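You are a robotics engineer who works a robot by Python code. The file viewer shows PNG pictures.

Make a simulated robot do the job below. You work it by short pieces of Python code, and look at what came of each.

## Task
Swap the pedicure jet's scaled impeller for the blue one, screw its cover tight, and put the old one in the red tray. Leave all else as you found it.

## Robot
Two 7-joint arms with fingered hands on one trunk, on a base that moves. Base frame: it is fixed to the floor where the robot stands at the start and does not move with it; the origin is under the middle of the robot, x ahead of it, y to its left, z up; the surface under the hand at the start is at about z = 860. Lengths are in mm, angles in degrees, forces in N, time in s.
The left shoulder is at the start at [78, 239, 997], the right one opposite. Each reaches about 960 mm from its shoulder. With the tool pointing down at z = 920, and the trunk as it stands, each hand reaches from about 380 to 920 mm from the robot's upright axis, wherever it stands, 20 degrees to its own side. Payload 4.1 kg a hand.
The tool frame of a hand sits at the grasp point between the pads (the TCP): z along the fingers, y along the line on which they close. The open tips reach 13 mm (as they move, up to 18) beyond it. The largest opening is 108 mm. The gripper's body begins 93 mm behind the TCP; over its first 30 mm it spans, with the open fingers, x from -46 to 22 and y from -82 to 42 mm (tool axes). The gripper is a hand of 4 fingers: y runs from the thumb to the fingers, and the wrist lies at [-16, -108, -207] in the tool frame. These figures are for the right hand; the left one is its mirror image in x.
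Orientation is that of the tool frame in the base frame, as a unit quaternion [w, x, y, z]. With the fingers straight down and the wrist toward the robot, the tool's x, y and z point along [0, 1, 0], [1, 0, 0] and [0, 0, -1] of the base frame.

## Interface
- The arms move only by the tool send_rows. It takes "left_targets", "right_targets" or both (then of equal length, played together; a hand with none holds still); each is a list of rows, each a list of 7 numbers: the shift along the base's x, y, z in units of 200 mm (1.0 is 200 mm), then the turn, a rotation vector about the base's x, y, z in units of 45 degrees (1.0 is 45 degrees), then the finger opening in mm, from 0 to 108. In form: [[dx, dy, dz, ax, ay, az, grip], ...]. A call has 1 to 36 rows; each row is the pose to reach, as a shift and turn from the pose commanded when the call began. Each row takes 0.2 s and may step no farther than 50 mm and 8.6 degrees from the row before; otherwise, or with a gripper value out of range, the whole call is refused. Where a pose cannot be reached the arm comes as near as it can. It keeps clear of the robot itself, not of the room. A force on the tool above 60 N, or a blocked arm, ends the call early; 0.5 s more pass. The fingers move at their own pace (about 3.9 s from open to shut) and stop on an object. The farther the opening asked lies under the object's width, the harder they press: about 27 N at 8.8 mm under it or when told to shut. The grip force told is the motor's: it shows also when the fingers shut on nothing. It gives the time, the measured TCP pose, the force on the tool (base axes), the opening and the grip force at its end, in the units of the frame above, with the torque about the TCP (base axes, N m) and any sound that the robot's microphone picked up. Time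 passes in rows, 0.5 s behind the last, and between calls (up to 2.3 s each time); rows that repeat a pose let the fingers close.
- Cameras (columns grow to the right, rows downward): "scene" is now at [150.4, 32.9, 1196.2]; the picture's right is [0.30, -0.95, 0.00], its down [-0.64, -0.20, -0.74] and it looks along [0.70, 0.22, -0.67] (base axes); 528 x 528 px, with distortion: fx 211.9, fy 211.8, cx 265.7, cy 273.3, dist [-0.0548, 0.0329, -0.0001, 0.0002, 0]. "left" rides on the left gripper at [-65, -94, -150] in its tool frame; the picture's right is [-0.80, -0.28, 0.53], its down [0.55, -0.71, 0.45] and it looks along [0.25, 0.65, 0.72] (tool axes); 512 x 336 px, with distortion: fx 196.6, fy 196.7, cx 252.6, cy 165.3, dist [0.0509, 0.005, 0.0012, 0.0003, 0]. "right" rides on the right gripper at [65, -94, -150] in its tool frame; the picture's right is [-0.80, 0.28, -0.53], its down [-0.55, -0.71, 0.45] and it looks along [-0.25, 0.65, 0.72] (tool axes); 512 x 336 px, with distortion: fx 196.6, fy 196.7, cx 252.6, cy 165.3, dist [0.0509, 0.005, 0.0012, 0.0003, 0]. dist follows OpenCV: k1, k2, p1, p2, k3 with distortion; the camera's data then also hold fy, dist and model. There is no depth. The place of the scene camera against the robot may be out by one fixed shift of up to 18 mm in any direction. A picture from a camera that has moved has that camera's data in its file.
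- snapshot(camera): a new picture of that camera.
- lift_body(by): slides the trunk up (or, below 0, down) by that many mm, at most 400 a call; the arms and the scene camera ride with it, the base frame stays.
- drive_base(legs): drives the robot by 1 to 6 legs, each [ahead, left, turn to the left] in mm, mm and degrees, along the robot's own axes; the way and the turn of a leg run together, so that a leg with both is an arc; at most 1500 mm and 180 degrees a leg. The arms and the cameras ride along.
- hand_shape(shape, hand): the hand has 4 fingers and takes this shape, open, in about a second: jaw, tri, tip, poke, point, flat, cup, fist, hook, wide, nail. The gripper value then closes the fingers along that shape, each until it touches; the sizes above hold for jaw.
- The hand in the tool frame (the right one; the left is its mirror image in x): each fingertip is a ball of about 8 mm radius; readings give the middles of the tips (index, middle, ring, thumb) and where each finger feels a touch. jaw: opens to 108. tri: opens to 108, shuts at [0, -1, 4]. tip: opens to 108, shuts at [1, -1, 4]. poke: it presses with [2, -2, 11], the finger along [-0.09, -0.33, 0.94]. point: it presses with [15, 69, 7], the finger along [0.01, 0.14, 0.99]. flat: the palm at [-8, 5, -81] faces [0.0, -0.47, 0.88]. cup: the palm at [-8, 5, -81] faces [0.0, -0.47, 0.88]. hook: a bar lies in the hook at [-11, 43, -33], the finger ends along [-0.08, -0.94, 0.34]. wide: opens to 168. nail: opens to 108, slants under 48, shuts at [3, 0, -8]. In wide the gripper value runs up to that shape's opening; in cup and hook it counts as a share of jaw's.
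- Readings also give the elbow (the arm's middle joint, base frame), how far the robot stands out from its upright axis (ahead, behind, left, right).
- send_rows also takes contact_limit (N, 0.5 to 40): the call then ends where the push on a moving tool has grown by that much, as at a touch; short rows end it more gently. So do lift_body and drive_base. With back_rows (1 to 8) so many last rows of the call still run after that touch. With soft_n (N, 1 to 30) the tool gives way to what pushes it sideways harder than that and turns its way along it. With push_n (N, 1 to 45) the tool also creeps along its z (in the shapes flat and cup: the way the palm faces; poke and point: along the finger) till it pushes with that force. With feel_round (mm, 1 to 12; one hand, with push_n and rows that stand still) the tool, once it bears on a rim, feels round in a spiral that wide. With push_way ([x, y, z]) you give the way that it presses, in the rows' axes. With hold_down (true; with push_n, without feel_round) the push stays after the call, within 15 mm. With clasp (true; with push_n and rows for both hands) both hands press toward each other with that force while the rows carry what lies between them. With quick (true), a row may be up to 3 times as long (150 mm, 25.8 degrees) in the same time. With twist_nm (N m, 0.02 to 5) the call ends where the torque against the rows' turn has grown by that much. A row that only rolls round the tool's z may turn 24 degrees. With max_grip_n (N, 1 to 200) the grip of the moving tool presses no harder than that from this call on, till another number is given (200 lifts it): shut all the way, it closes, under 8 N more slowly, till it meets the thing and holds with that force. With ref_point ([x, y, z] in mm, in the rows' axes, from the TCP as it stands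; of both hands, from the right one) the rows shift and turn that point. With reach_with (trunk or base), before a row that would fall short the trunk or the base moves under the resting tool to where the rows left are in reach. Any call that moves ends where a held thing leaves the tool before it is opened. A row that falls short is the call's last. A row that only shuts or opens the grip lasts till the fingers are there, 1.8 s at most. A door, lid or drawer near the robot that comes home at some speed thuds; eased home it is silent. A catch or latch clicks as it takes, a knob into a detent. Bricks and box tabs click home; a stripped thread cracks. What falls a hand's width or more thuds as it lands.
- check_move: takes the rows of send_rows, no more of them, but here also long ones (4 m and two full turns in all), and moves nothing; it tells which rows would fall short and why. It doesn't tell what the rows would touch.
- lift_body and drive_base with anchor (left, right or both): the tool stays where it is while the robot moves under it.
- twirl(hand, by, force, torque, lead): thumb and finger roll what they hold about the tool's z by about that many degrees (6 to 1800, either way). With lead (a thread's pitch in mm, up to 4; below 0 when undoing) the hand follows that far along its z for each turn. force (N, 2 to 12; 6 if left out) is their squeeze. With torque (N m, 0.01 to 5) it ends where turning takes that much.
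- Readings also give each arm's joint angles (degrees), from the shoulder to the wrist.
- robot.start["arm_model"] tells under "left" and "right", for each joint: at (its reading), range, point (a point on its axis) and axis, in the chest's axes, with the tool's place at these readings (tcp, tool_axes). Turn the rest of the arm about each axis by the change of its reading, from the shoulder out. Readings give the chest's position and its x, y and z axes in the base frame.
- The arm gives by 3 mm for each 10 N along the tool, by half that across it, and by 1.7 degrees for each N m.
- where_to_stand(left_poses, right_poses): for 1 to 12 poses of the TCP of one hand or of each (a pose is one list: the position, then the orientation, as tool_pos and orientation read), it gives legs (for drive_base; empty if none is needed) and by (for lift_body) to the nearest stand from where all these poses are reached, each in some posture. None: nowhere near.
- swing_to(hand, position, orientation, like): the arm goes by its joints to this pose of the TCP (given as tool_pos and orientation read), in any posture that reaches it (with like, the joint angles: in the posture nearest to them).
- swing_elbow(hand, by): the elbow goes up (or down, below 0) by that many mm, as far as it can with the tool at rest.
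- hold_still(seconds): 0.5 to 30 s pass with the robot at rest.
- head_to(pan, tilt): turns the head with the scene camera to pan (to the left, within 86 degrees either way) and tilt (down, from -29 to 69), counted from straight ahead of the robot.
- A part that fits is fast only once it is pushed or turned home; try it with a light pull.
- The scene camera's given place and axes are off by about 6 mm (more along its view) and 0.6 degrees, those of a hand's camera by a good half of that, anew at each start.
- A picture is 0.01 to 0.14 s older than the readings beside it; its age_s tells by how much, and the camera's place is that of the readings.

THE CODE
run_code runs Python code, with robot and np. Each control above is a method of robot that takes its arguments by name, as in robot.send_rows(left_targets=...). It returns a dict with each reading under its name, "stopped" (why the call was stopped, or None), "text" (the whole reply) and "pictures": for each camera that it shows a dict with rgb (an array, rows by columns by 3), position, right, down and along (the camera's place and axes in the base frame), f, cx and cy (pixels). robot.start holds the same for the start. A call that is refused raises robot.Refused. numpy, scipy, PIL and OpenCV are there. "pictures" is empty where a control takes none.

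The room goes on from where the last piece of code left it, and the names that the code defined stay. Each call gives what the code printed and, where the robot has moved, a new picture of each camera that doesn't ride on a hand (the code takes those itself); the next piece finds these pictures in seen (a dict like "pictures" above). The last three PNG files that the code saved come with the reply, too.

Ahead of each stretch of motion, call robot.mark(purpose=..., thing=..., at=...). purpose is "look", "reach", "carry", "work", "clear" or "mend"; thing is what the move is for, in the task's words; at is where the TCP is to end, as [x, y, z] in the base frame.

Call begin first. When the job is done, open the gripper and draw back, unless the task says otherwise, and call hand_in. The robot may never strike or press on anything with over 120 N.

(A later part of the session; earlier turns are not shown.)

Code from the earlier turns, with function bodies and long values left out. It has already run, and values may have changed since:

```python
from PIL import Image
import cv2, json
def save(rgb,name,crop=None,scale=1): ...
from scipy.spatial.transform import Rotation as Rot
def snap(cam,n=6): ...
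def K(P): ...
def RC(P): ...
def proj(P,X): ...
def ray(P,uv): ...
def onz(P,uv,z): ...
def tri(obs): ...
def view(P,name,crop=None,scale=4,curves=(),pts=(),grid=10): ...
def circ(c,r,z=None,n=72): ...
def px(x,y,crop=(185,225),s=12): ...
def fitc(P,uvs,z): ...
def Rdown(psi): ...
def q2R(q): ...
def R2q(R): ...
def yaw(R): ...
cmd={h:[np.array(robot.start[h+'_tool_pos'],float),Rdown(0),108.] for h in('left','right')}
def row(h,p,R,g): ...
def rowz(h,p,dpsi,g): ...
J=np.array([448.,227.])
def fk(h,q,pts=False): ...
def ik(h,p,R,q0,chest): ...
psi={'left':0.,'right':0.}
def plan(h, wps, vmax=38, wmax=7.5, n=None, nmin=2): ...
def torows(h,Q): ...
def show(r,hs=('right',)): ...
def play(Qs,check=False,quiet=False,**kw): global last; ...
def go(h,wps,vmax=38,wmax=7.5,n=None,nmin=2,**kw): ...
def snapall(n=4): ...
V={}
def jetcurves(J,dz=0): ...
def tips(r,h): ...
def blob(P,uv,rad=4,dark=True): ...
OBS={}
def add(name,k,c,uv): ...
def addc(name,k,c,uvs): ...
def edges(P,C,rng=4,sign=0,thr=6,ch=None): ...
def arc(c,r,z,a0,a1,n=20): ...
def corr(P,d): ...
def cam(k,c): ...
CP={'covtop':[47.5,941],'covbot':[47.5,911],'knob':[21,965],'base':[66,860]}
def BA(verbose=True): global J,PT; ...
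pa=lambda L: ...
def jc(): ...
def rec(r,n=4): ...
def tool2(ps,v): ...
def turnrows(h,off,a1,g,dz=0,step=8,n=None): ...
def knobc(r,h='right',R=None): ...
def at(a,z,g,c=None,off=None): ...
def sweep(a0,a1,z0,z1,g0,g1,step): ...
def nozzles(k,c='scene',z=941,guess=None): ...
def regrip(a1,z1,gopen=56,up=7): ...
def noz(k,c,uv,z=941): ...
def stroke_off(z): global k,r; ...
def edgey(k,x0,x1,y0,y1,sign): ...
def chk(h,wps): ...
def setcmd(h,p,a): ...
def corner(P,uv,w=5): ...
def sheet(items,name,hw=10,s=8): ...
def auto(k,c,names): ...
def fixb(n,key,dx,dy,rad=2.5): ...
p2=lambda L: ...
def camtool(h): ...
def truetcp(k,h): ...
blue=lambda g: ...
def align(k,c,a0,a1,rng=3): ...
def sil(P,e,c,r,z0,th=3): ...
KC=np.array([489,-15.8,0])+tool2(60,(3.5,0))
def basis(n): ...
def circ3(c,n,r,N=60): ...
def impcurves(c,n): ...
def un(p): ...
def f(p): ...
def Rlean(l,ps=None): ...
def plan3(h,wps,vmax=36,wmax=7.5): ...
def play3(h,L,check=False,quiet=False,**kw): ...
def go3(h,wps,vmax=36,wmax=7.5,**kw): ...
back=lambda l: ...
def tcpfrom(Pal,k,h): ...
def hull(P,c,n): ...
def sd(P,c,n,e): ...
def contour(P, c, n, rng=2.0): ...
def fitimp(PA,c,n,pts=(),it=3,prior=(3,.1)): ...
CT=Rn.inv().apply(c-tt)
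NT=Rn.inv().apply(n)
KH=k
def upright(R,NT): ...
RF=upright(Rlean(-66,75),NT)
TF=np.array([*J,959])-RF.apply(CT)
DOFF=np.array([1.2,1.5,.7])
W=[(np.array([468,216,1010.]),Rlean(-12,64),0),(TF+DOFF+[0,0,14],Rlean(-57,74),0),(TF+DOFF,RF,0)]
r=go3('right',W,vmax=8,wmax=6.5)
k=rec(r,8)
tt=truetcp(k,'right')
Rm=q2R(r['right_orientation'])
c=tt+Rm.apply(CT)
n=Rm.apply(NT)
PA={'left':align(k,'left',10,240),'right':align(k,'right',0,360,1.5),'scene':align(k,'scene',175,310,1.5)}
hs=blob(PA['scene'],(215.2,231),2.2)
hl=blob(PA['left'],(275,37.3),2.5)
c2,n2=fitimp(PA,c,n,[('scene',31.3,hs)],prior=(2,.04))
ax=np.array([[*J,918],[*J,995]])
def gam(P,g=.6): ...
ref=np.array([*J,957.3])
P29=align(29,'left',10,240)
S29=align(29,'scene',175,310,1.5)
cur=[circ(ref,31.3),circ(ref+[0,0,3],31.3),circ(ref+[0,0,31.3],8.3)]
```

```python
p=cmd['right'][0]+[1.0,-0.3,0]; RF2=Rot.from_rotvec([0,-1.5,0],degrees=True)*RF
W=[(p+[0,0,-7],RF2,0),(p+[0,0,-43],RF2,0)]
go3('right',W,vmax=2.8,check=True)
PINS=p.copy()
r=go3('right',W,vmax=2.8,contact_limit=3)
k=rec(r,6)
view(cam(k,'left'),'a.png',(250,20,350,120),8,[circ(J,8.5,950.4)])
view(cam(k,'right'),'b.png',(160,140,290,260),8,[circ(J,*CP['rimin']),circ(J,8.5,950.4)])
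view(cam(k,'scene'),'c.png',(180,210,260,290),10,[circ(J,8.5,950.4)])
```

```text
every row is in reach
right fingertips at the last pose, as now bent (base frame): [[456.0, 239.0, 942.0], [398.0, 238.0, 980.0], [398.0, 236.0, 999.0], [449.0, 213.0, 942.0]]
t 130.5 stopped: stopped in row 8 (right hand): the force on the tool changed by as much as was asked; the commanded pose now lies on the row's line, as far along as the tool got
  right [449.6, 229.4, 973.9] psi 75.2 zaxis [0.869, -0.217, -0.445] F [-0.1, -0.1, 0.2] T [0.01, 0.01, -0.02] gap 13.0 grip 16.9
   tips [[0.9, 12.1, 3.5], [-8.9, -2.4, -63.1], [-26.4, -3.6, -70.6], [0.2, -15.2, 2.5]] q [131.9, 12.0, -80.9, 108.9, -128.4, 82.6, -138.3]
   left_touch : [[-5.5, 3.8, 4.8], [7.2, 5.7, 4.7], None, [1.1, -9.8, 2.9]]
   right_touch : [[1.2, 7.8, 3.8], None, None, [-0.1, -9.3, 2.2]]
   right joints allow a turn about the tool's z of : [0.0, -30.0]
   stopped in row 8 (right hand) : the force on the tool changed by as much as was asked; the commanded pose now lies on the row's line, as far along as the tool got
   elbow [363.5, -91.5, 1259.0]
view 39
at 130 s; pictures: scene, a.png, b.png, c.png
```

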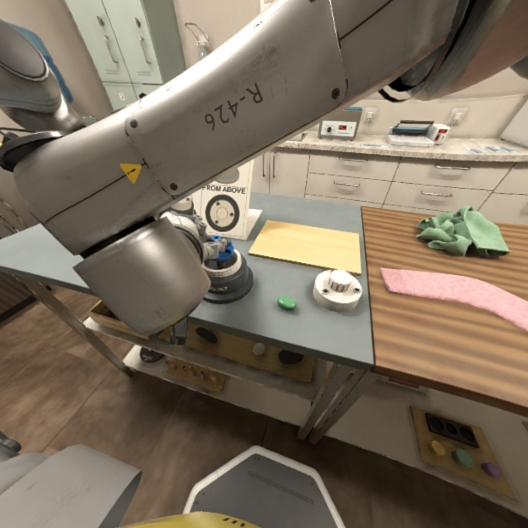

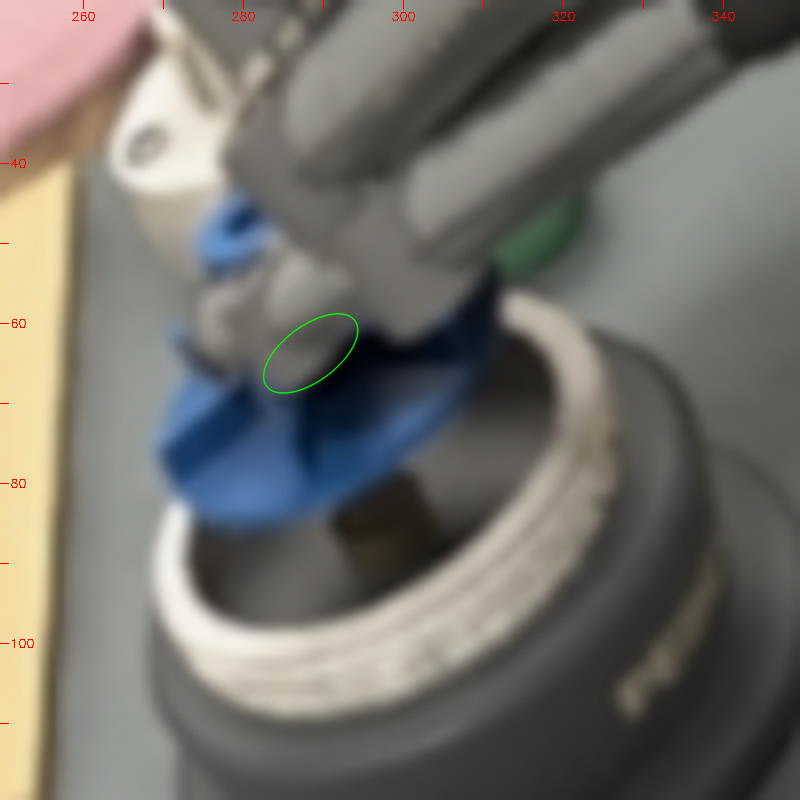

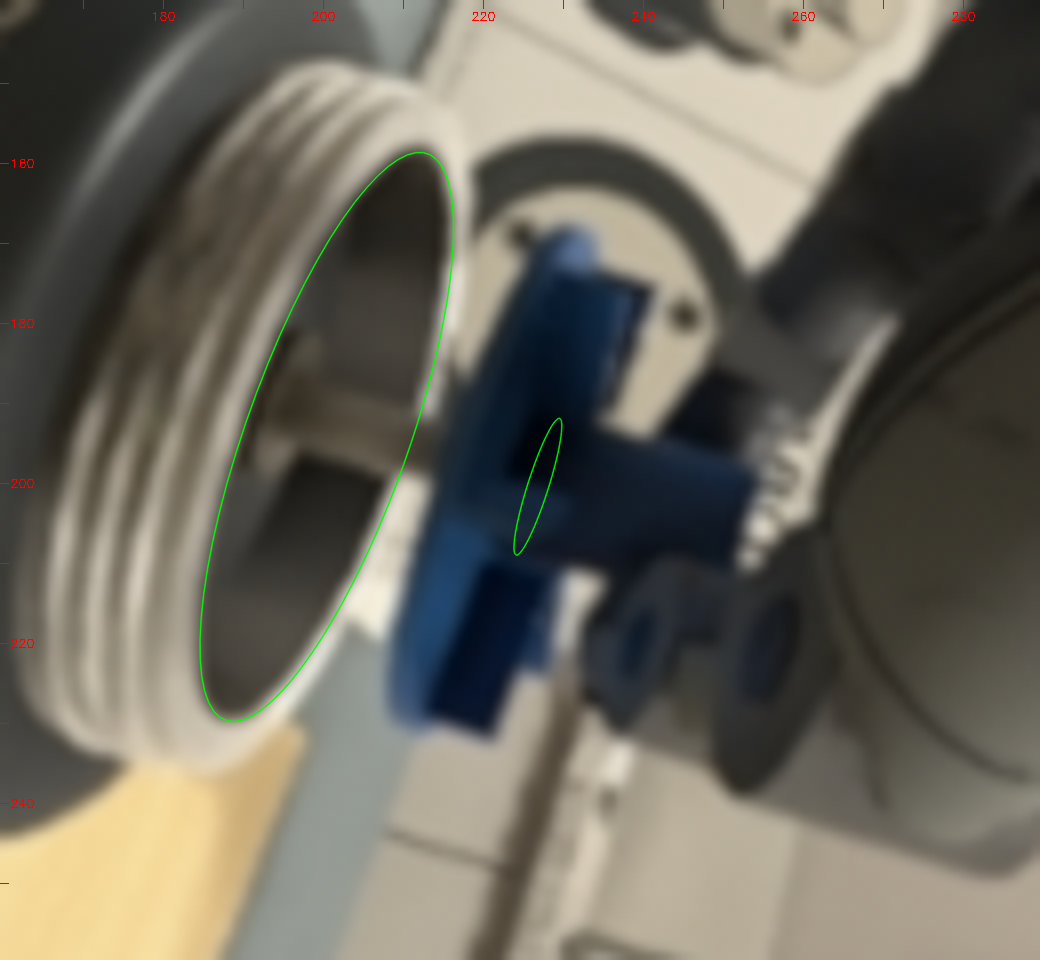

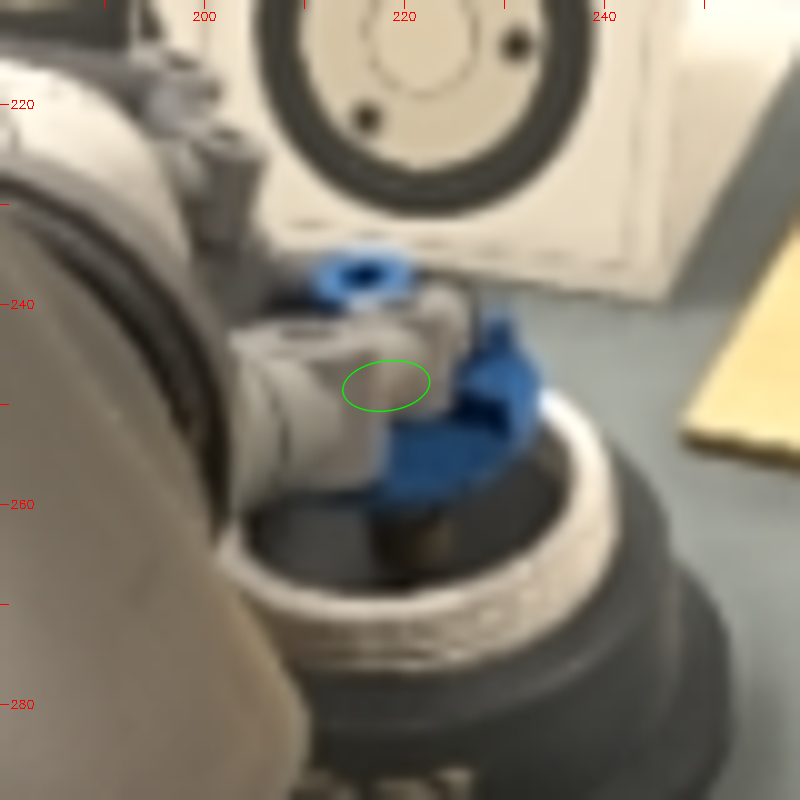

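```python
PA={'left':align(k,'left',30,215),'right':align(k,'right',0,360,1.5),'scene':align(k,'scene',175,300,1.5)}
def rect(P,z0=912,z1=985,hw=40,s=12,g=.6):
    d=np.r_[J-P['position'][:2],0]; d/=np.linalg.norm(d); e=np.array([d[1],-d[0],0])
    us=np.arange(-hw*s,hw*s+1)/s; zs=np.arange(z1*s,z0*s,-1)/s
    X=np.r_[J,0]+us[None,:,None]*e+zs[:,None,None]*np.array([0,0,1.])
    uv=proj(P,X[::4,::4].reshape(-1,3)).reshape(*X[::4,::4].shape[:2],2)
    from scipy.ndimage import map_coordinates
    yy,xx=np.mgrid[:len(zs),:len(us)]/4.
    m=[map_coordinates(uv[...,i],[yy,xx],order=1,mode='nearest').astype(np.float32) for i in(0,1)]
    im=cv2.remap(P['rgb'],m[0],m[1],cv2.INTER_CUBIC)
    im=np.clip(im*g,0,255).astype(np.uint8)
    for u in(-30,-8,-3,0,3,8,30):
        x=int((u+hw)*s); im[::6,x]=(0,255,0); im[1::6,x]=(0,255,0)
    for z in range((z0//10+1)*10,z1,10): cv2.putText(im,str(z)+'-',(0,int((z1-z)*s)+4),0,.45,(255,0,0),1)
    print('picture right =',e); return im
for nme,cc in(('a','right'),('b','left'),('c','scene')): Image.fromarray(rect(PA[cc],g=1.4)).save(nme+'.png')
```

```text
left 16 [ 0.66 -1.16  0.01] 0.49138751931419866
right 31 [ 0.7   0.15 -0.81] 0.9209385769881366
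scene 10 [0.19 0.26 0.03] 0.4860410904921348
picture right = [ 0.24 -0.97  0.  ]
picture right = [-0.97 -0.23  0.  ]
picture right = [ 0.54 -0.84  0.  ]
at 130 s; pictures: a.png, b.png, c.png
```

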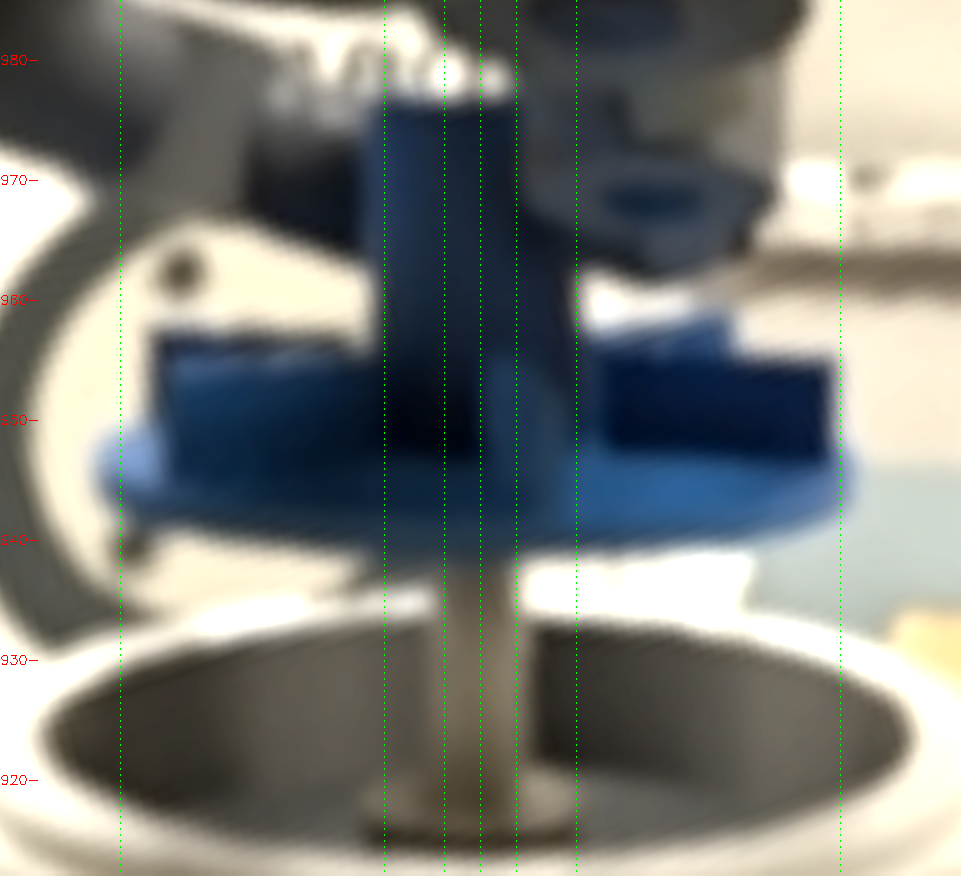

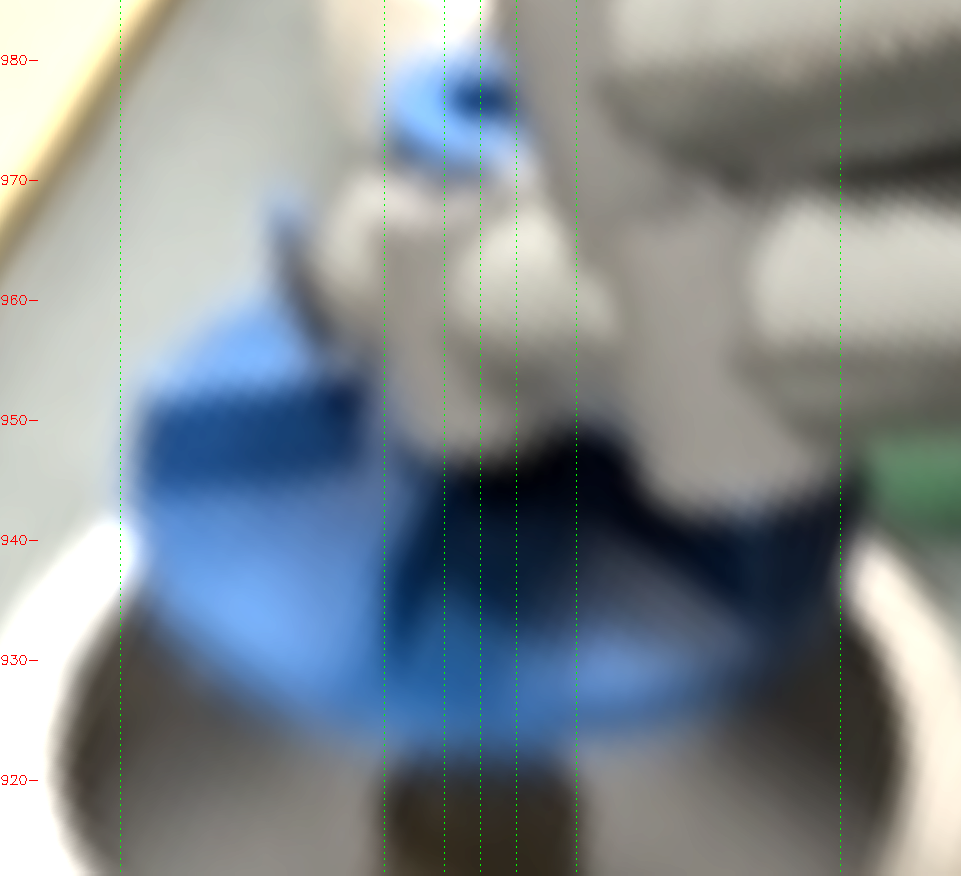

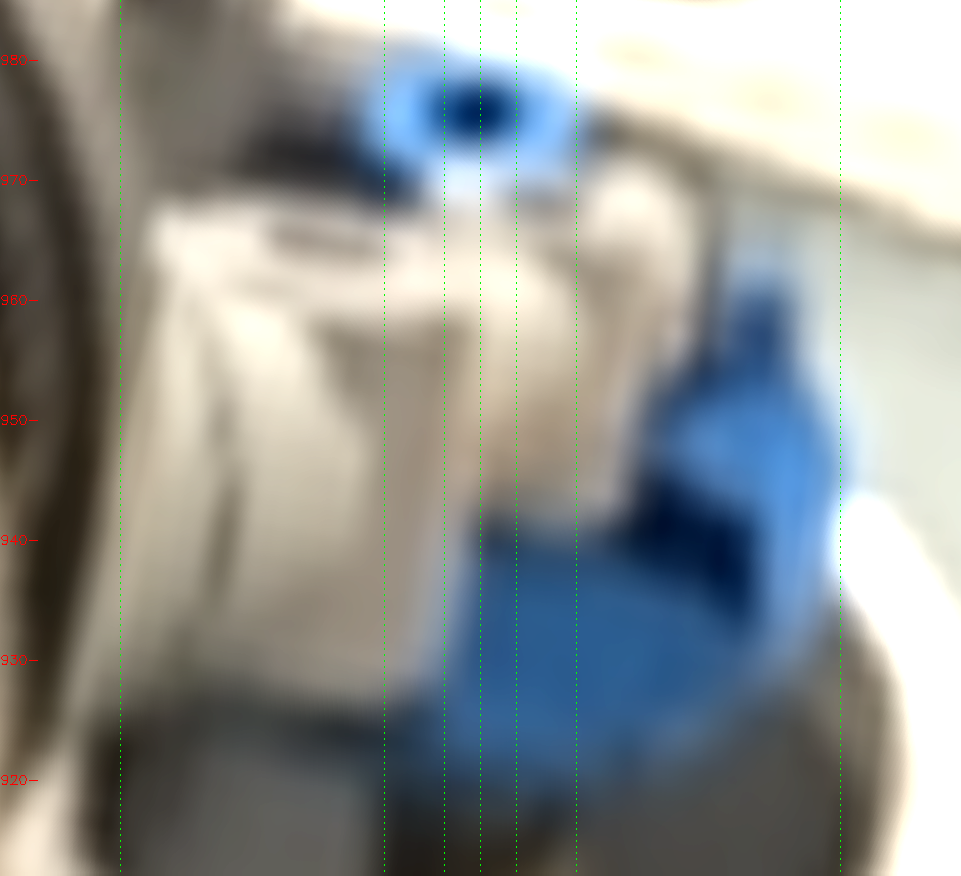

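```python
cmd['right'][:]=[np.array([PINS[0],PINS[1],974.2]),RF2,0]
p=cmd['right'][0]+[1.2,0.28,0]; PINS=p.copy()
L=[(p+[0,0,0.3],RF2,0)]+[(p+[0,0,-d],RF2,0) for d in(0.7,2,3.8,6,9,12,15,18,21,24,26.5,28.5,30)]
play3('right',L,check=True)
r=play3('right',L,contact_limit=4)
k=rec(r,6)
PA={'left':align(k,'left',40,200),'right':cam(k,'right')}
for nme,cc in(('a','right'),('b','left')): Image.fromarray(rect(PA[cc],g=1.4,s=9)).save(nme+'.png')
```

```text
every row is in reach
right fingertips at the last pose, as now bent (base frame): [[457.0, 240.0, 941.0], [399.0, 238.0, 979.0], [400.0, 237.0, 999.0], [450.0, 214.0, 942.0]]
t 134.0 stopped: stopped in row 14 (right hand): the force on the tool changed by as much as was asked; the commanded pose now lies on the row's line, as far along as the tool got
  right [450.2, 228.0, 947.4] psi 75.2 zaxis [0.869, -0.217, -0.445] F [-0.3, 0.8, 2.2] T [-0.01, 0.03, -0.02] gap 13.0 grip 16.0
   tips [[0.9, 12.1, 3.5], [-8.9, -2.4, -63.1], [-26.4, -3.6, -70.6], [0.2, -15.2, 2.5]] q [128.9, 9.8, -81.7, 109.6, -131.9, 84.6, -136.8]
   left_touch : [[-5.0, 3.9, 3.7], [6.7, 6.5, 4.0], None, [1.0, -9.7, 2.8]]
   right_touch : [[1.2, 8.3, 4.2], None, None, [0.6, -9.3, 1.6]]
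   right joints allow a turn about the tool's z of : [0.0, -30.0]
   stopped in row 14 (right hand) : the force on the tool changed by as much as was asked; the commanded pose now lies on the row's line, as far along as the tool got
   elbow [378.4, -81.9, 1238.1]
view 40
left 11 [ 0.85 -1.25 -0.05] 0.5050848362212805
picture right = [ 0.24 -0.97  0.  ]
picture right = [-0.97 -0.24  0.  ]
at 134 s; pictures: scene, a.png, b.png
```

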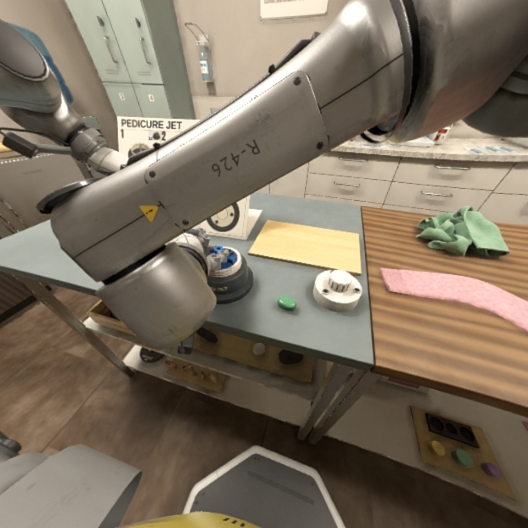

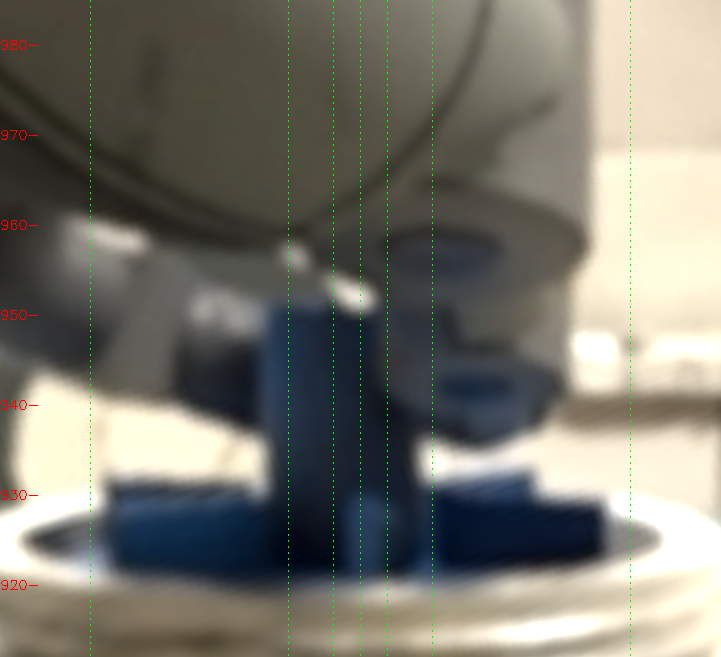

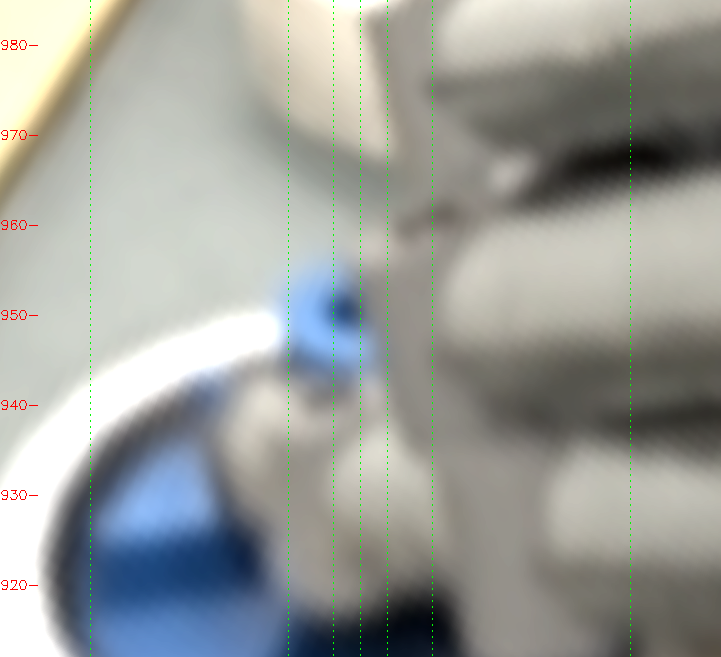

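```python
cmd['right'][:]=[np.array([PINS[0],PINS[1],947.0]),RF2,0]
robot.mark(purpose='clear',thing="the blue impeller",at=[445,228,985])
r=robot.send_rows(right_targets=[[0,0,0,0,0,0,42]]); cmd['right'][2]=42.; show(r)
k=rec(r,4)
view(cam(k,'right'),'b.png',(160,140,290,260),7,[])
```

```text
t 135.9 stopped: None
  right [450.5, 227.9, 947.0] psi 75.2 zaxis [0.869, -0.217, -0.445] F [0.1, 0.2, -0.1] T [0.0, 0.01, 0.03] gap 42.2 grip 0.0
   tips [[-0.3, 29.1, 4.1], [-9.4, -4.4, -51.6], [-27.8, -7.0, -59.8], [-2.5, -28.8, 2.9]] q [128.9, 9.8, -81.7, 109.6, -131.9, 84.6, -136.8]
   left_mean force : [-0.09, -0.09, -0.2]
   left_touch : [[-4.8, 3.3, 3.8], [6.6, 7.0, 4.2], None, [1.3, -10.0, 3.3]]
   right_mean force : [-0.17, 0.13, 0.59]
   right joints allow a turn about the tool's z of : [0.0, -30.0]
view 41
at 136 s; pictures: scene, b.png
```

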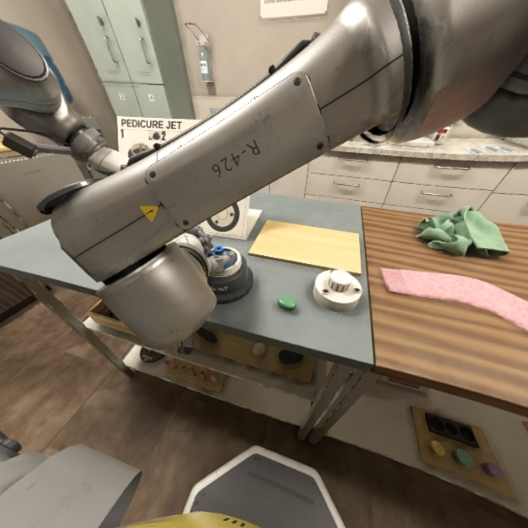

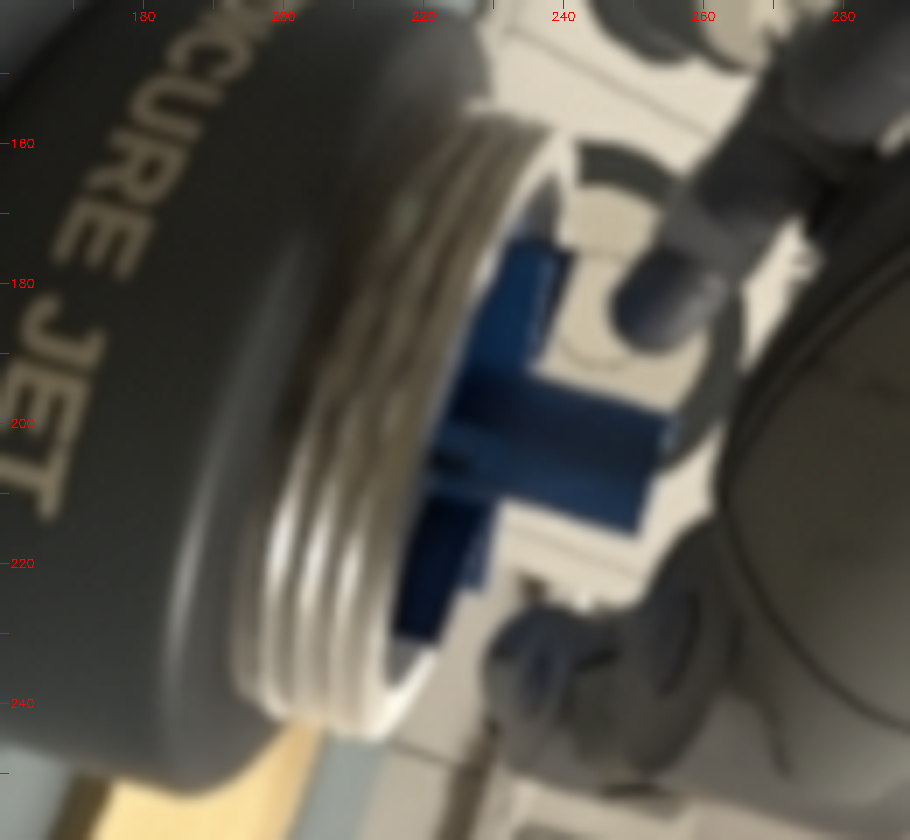

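```python
p=cmd['right'][0].copy()
W=[(p+[0,0,36],RF2,42),(np.array([468,190,1002.]),Rlean(-30,70),50),(np.array([486,50,985.]),Rlean(-4,62),66),(np.array([490,-15,942.]),Rdown(60),76)]
L=plan3('right',W,vmax=26)
t=robot.check_move(right_targets=[row('right',*w) for w in L])['text']; print(t)
if t.startswith('every row'):
    robot.mark(purpose='reach',thing="the jet's cover",at=[489,-16,905])
    r=play3('right',L)
    r=robot.hand_shape(shape='tri',hand='right'); cmd['right'][2]=108.; psi['right']=60.; show(r)
    k=rec(r,6)
    print('old',OBS['H'][(22,'scene')]-OBS['d3'][(22,'scene')],'new',blob(V[k]['scene'],(217.3,248.3),2.2)-blob(V[k]['scene'],OBS['d3'][(22,'scene')],2.2))
    Image.fromarray(np.hstack([view(cam(j,'scene'),None,(188,225,258,305),8) for j in(22,k)])).save('a.png')
    view(cam(k,'right'),'b.png',(100,0,340,300),3.6,[circ(KC,21,911),circ(KC,47.7,887)],tips(r,'right'))
    Image.fromarray(rect(align(k,'left',20,230),g=1.2,s=8,z0=895,z1=965,hw=45)).save('c.png')
    print(truetcp(k,'right')-cmd['right'][0])
```

```text
every row is in reach
right fingertips at the last pose, as now bent (base frame): [[503.0, 9.0, 937.0], [494.0, -24.0, 992.0], [509.0, -36.0, 1001.0], [476.0, -43.0, 938.0]]
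t 139.8 stopped: None
  right [487.8, -15.7, 940.0] psi 60.1 zaxis [-0.003, -0.003, -1.0] F [-0.3, 0.5, 0.1] T [0.03, 0.01, 0.0] gap 76.9 grip 0.2
   tips [[0.5, 45.5, 4.7], [-9.4, -4.4, -51.6], [-27.8, -7.0, -59.8], [-4.6, -44.5, 3.3]] q [90.1, 57.5, -61.7, 112.7, -84.7, 63.9, -162.0]
   left_touch : [[-4.6, 4.0, 4.1], [6.6, 5.9, 3.9], None, [1.2, -10.5, 3.8]]
   right joints allow a turn about the tool's z of : [360.0, 0.0]
   elbow [404.5, -446.5, 1099.2]
t 140.7 stopped: None
  right [487.8, -15.5, 940.1] psi 60.1 zaxis [-0.003, -0.003, -1.0] F [0.0, 0.1, 0.1] T [0.04, 0.0, 0.0] gap 101.3 grip 0.0
   tips [[8.7, 61.6, 3.7], [-10.6, 57.6, 4.0], [-27.8, -7.0, -59.8], [-6.8, -60.2, 1.8]] q [90.2, 57.5, -61.7, 112.6, -84.7, 63.9, -162.0]
   left_touch : [[-5.1, 3.9, 3.9], [7.7, 6.2, 4.6], None, [0.9, -10.9, 2.5]]
view 42
old [ 1.79 26.78] new [ 1.86 26.46]
left 18 [ 0.62 -1.28  0.35] 0.5621493866799331
picture right = [-0.97 -0.23  0.  ]
[-0.82 -2.21 -1.95]
at 141 s; pictures: scene, a.png, b.png, c.png
```

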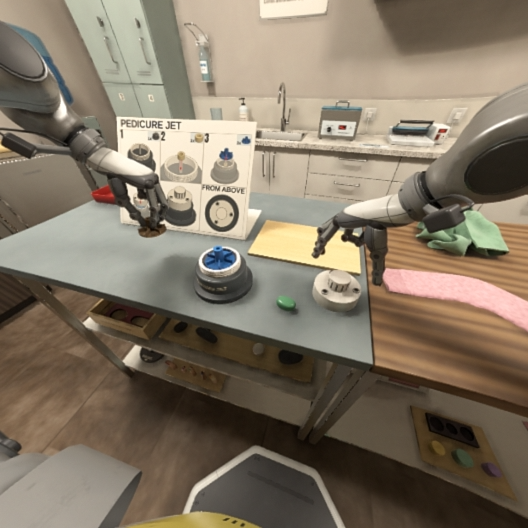

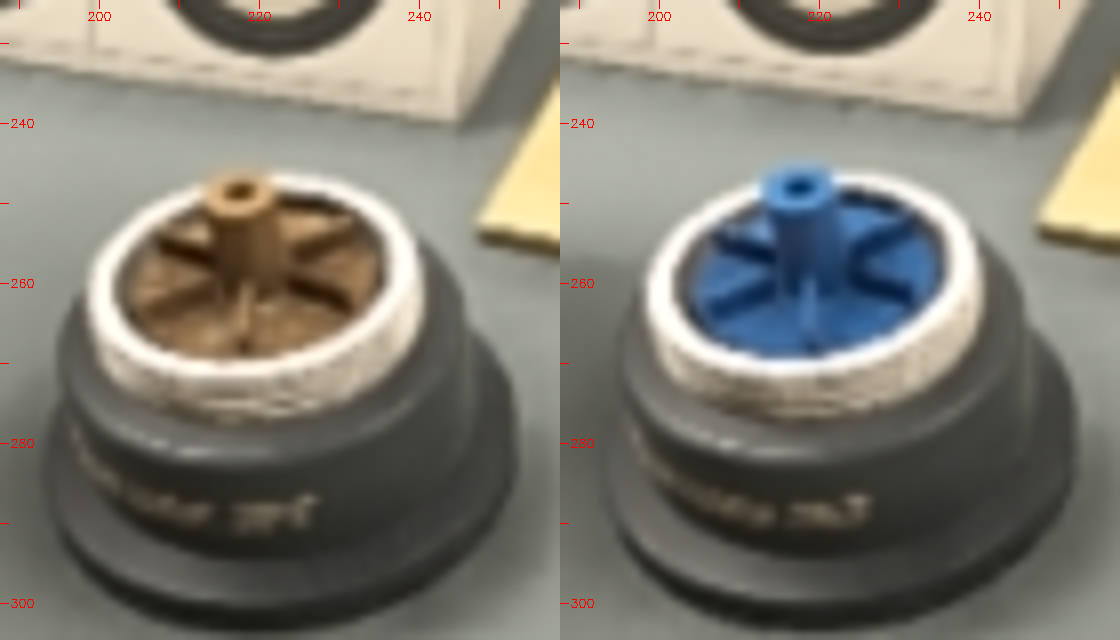

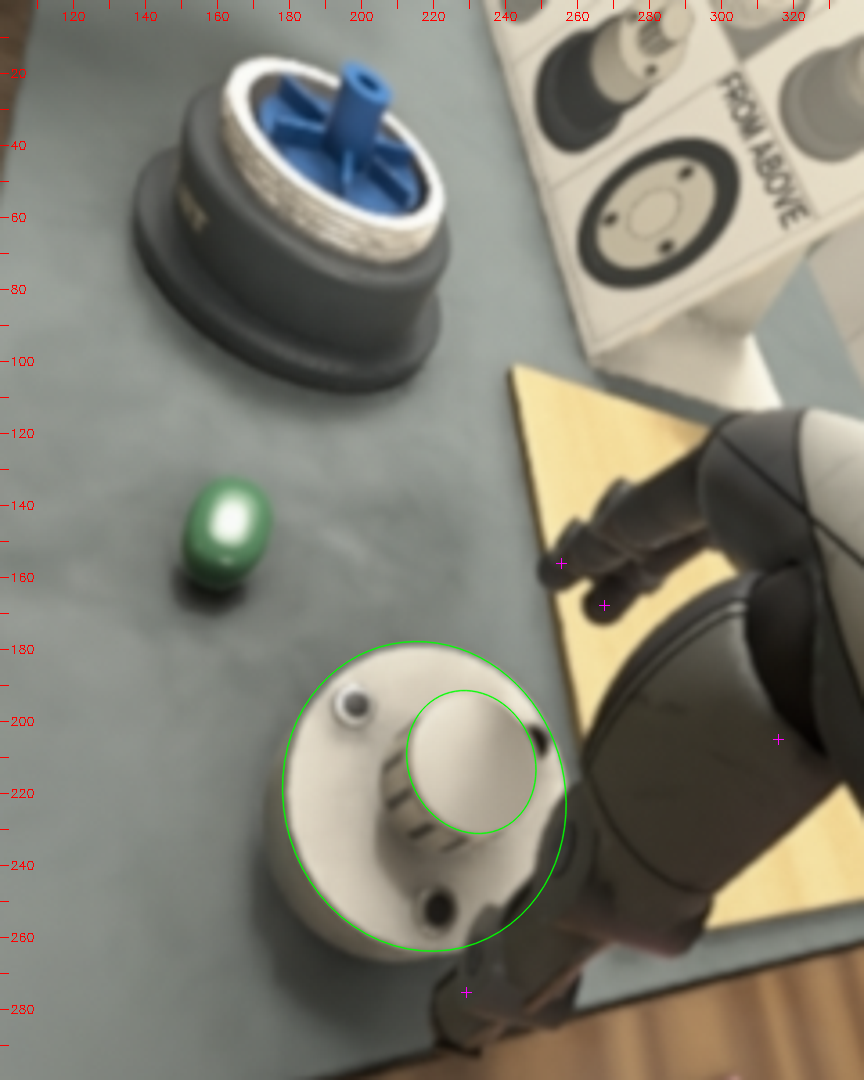

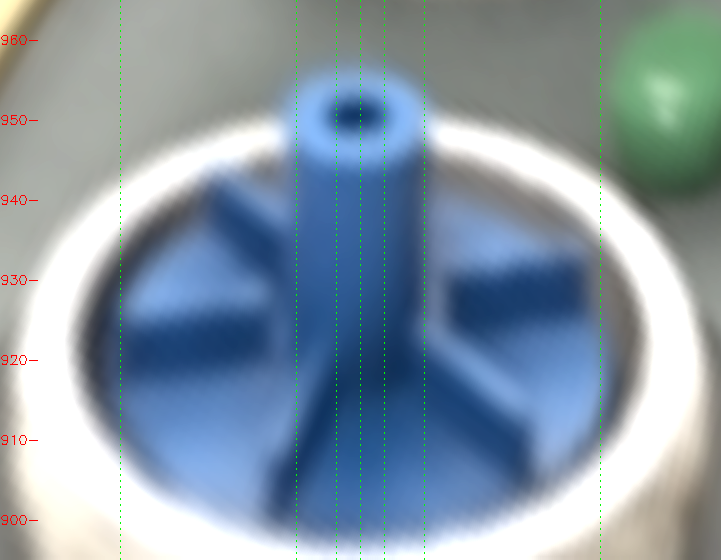

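```python
setcmd('right',[489.8,-15.6,939.6],60)
Q=plan('right',[[490,-15.2,905,60,54]],n=8); Q[:,4]=54
Q=np.vstack([Q,[490,-15.2,905,60,20]])
r=play({'right':Q},max_grip_n=200); knobc(r)
k=rec(r,4)
Image.fromarray(np.hstack([view(cam(j,'right'),None,(170,150,290,280),5) for j in(22,k)])).save('a.png')
```

```text
t 144.3 stopped: None
  right [490.1, -15.9, 906.6] psi 60.1 zaxis [-0.003, -0.003, -1.0] F [-0.1, 0.5, 0.4] T [0.06, -0.03, -0.02] gap 29.4 grip 27.0
   tips [[10.1, 24.7, 4.6], [-9.9, 22.0, 4.0], [-27.9, -7.1, -64.7], [-1.4, -23.9, 2.6]] q [87.2, 56.9, -63.2, 114.3, -88.6, 61.7, -160.9]
   left_touch : [[-5.3, 4.0, 4.1], [7.1, 6.2, 4.8], None, [0.8, -9.8, 3.2]]
   right_touch : [[9.1, 20.0, 3.9], [-7.2, 18.6, 4.6], None, [-0.7, -18.9, 3.4]]
   right joints allow a turn about the tool's z of : [360.0, 0.0]
held centre tool [ 3.16  0.68 25.  ] base [487.7  -13.73 906.6 ]
view 43
at 144 s; pictures: scene, a.png
```

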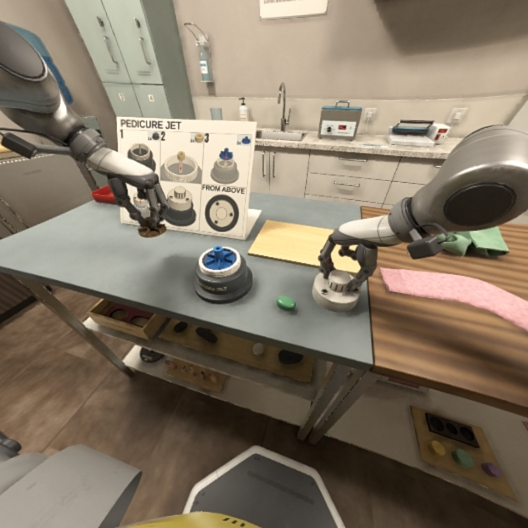

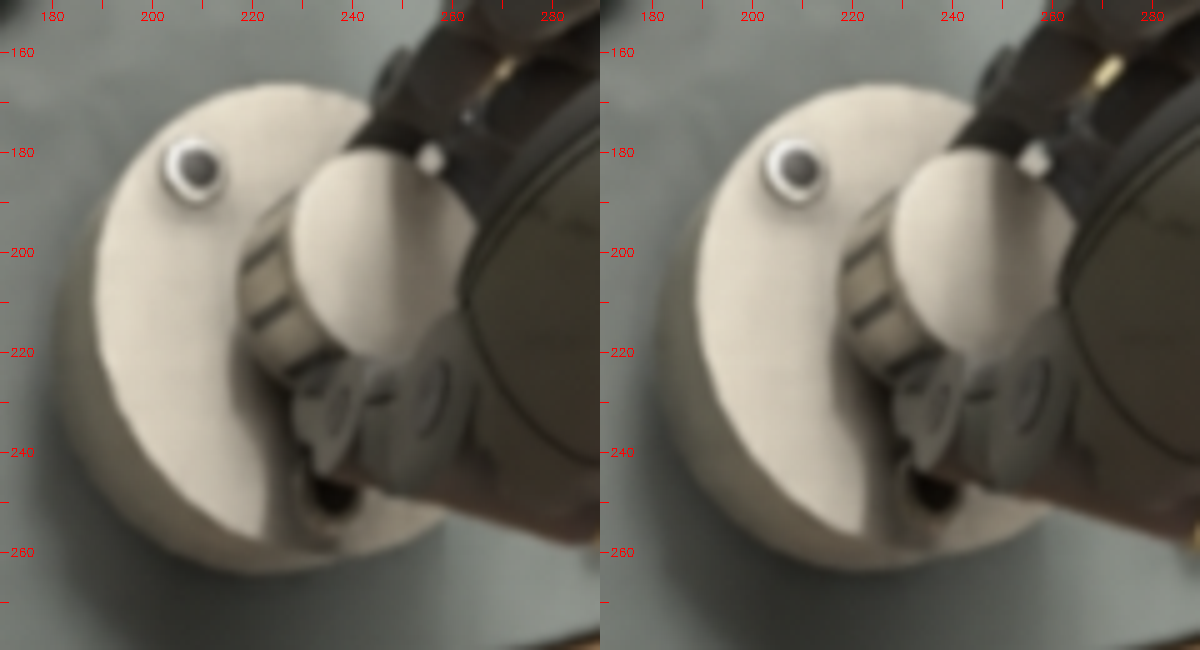

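```python
robot.mark(purpose='carry',thing="the jet's cover",at=[454,227,964])
W=[[489,-8,945,61,20],[474,100,1008,67,20],[458,210,1016,73,20],[454.9,228.2,1002,75,20],[454.9,228.2,984,75,20]]
go('right',W,check=True)
r=go('right',W,vmax=26); knobc(r)
k=rec(r,6)
print(truetcp(k,'right'),truetcp(19,'right'),truetcp(20,'right'))
LOFF=np.array([.68,-1.2,.1,0,0,0]); PL=corr(cam(k,'left'),LOFF)
Image.fromarray(rect(PL,g=1.1,s=8,z0=880,z1=1000,hw=62)).save('c.png')
Image.fromarray(rect(corr(cam(k,'scene'),np.array([.3,.2,-.2,0,0,0])),g=1.1,s=8,z0=880,z1=1000,hw=62)).save('b.png')
Image.fromarray(np.hstack([view(cam(j,'right'),None,(140,150,280,300),4.2) for j in(19,k)])).save('a.png')
```

```text
every row is in reach
right fingertips at the last pose, as now bent (base frame): [[451.0, 254.0, 981.0], [469.0, 246.0, 981.0], [478.0, 214.0, 1050.0], [450.0, 204.0, 982.0]]
t 147.8 stopped: None
  right [453.3, 226.8, 983.5] psi 75.2 zaxis [-0.0, -0.002, -1.0] F [0.1, 0.9, 0.1] T [0.02, -0.01, 0.04] gap 28.5 grip 25.7
   tips [[10.4, 25.0, 5.6], [-8.8, 22.0, 3.8], [-27.2, -4.7, -71.3], [-1.9, -24.4, 2.5]] q [105.4, 23.3, -64.4, 86.1, -82.4, 64.0, -166.5]
   left_touch : [[-5.7, 4.2, 3.7], [6.5, 5.7, 3.6], None, [1.2, -9.7, 2.6]]
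   right_touch : [[8.6, 20.1, 4.0], [-7.0, 17.8, 4.2], None, [-0.5, -18.9, 3.2]]
   right joints allow a turn about the tool's z of : [90.0, 0.0]
held centre tool [ 4.43  0.25 25.45] base [449.08 228.18 983.5 ]
view 44
[453.24 228.48 983.86] [452.58 226.88 967.04] [ 452.93  228.18 1013.61]
picture right = [-0.97 -0.23  0.  ]
picture right = [ 0.54 -0.84  0.  ]
at 148 s; pictures: scene, c.png, b.png, a.png
```

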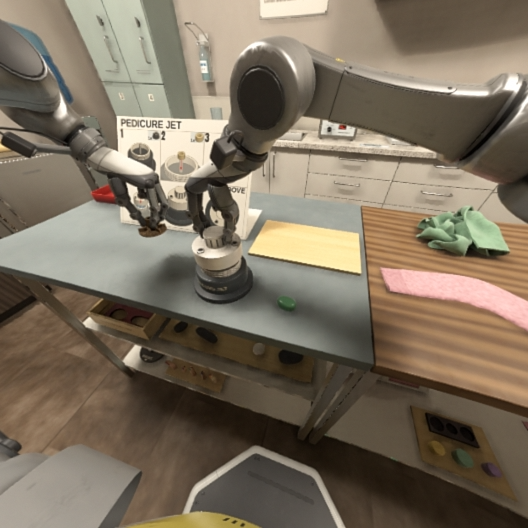

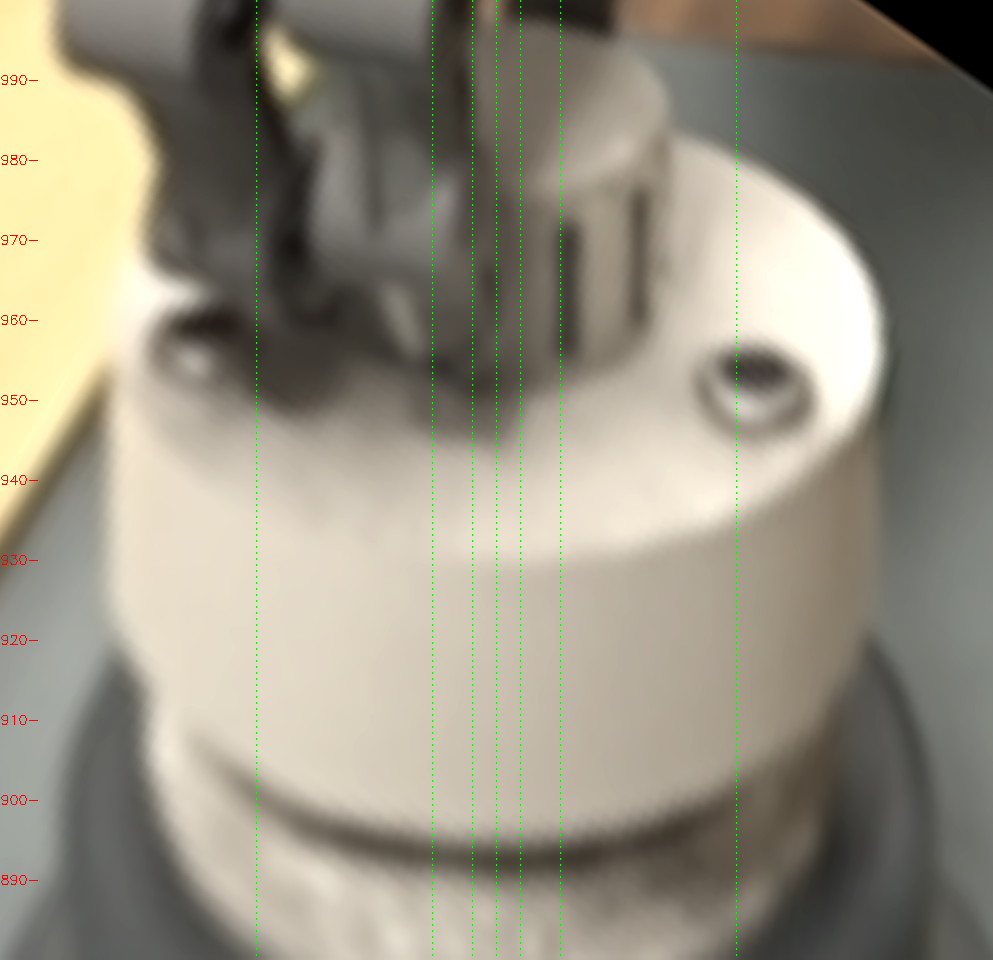

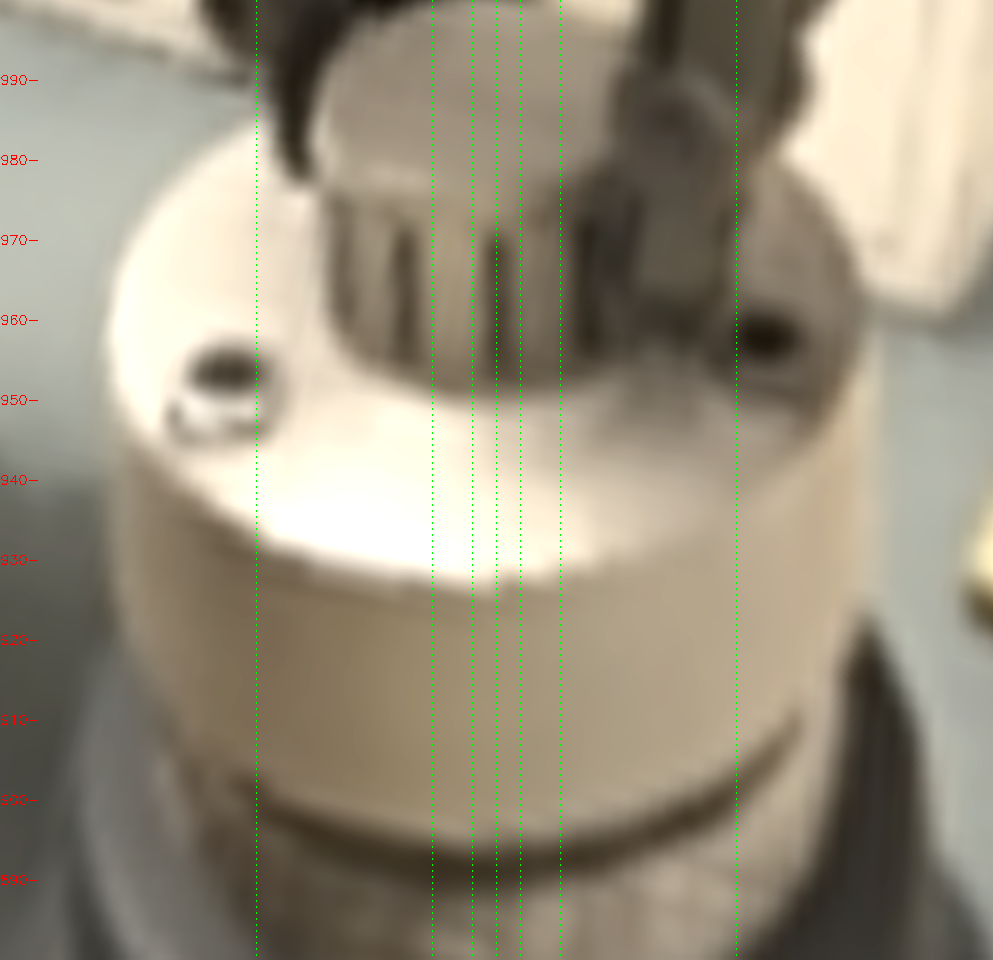

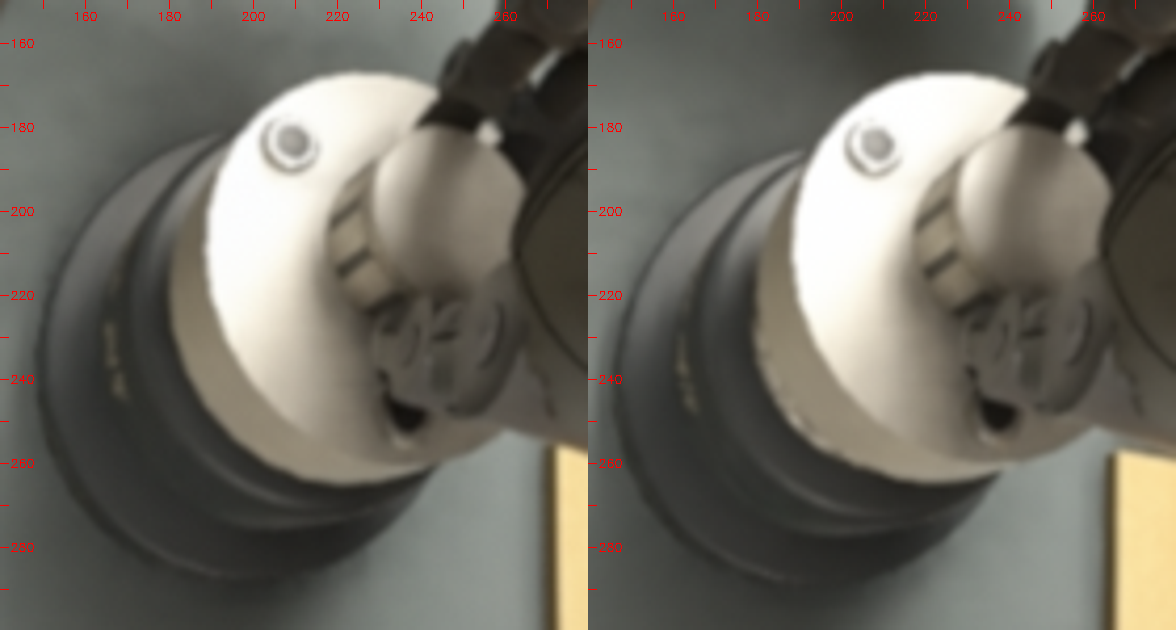

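```python
r=go('right',[[454.9,228.0,960,75,20]],vmax=2.8,contact_limit=4); knobc(r)
k=rec(r,6)
print(truetcp(k,'right'))
PL=corr(cam(k,'left'),LOFF)
Image.fromarray(rect(PL,g=1.1,s=8,z0=860,z1=980,hw=62)).save('c.png')
Image.fromarray(np.hstack([view(cam(j,'scene'),None,(185,210,265,310),6) for j in(17,19,k)])).save('b.png')
```

```text
t 150.2 stopped: stopped in row 10 (right hand): the force on the tool changed by as much as was asked; the commanded pose now lies on the row's line, as far along as the tool got
  right [454.8, 227.4, 967.6] psi 75.2 zaxis [0.0, 0.0, -1.0] F [2.4, -1.3, 0.5] T [0.05, -0.02, 0.0] gap 28.0 grip 25.1
   tips [[10.8, 23.7, 4.3], [-8.8, 22.0, 3.8], [-27.2, -4.7, -71.3], [-1.9, -24.4, 2.5]] q [104.0, 23.2, -65.3, 87.4, -83.9, 62.7, -165.8]
   left_touch : [[-4.1, 4.0, 4.4], [7.2, 6.5, 3.9], None, [1.2, -10.2, 2.9]]
   right_touch : [[9.7, 20.9, 4.0], [-7.4, 17.5, 3.6], None, [-1.6, -19.9, 2.5]]
   right joints allow a turn about the tool's z of : [90.0, 0.0]
   stopped in row 10 (right hand) : the force on the tool changed by as much as was asked; the commanded pose now lies on the row's line, as far along as the tool got
held centre tool [ 2.98  0.04 24.92] base [451.93 228.2  967.6 ]
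view 45
[453.61 226.7  965.96]
picture right = [-0.97 -0.23  0.  ]
at 150 s; pictures: scene, c.png, b.png
```

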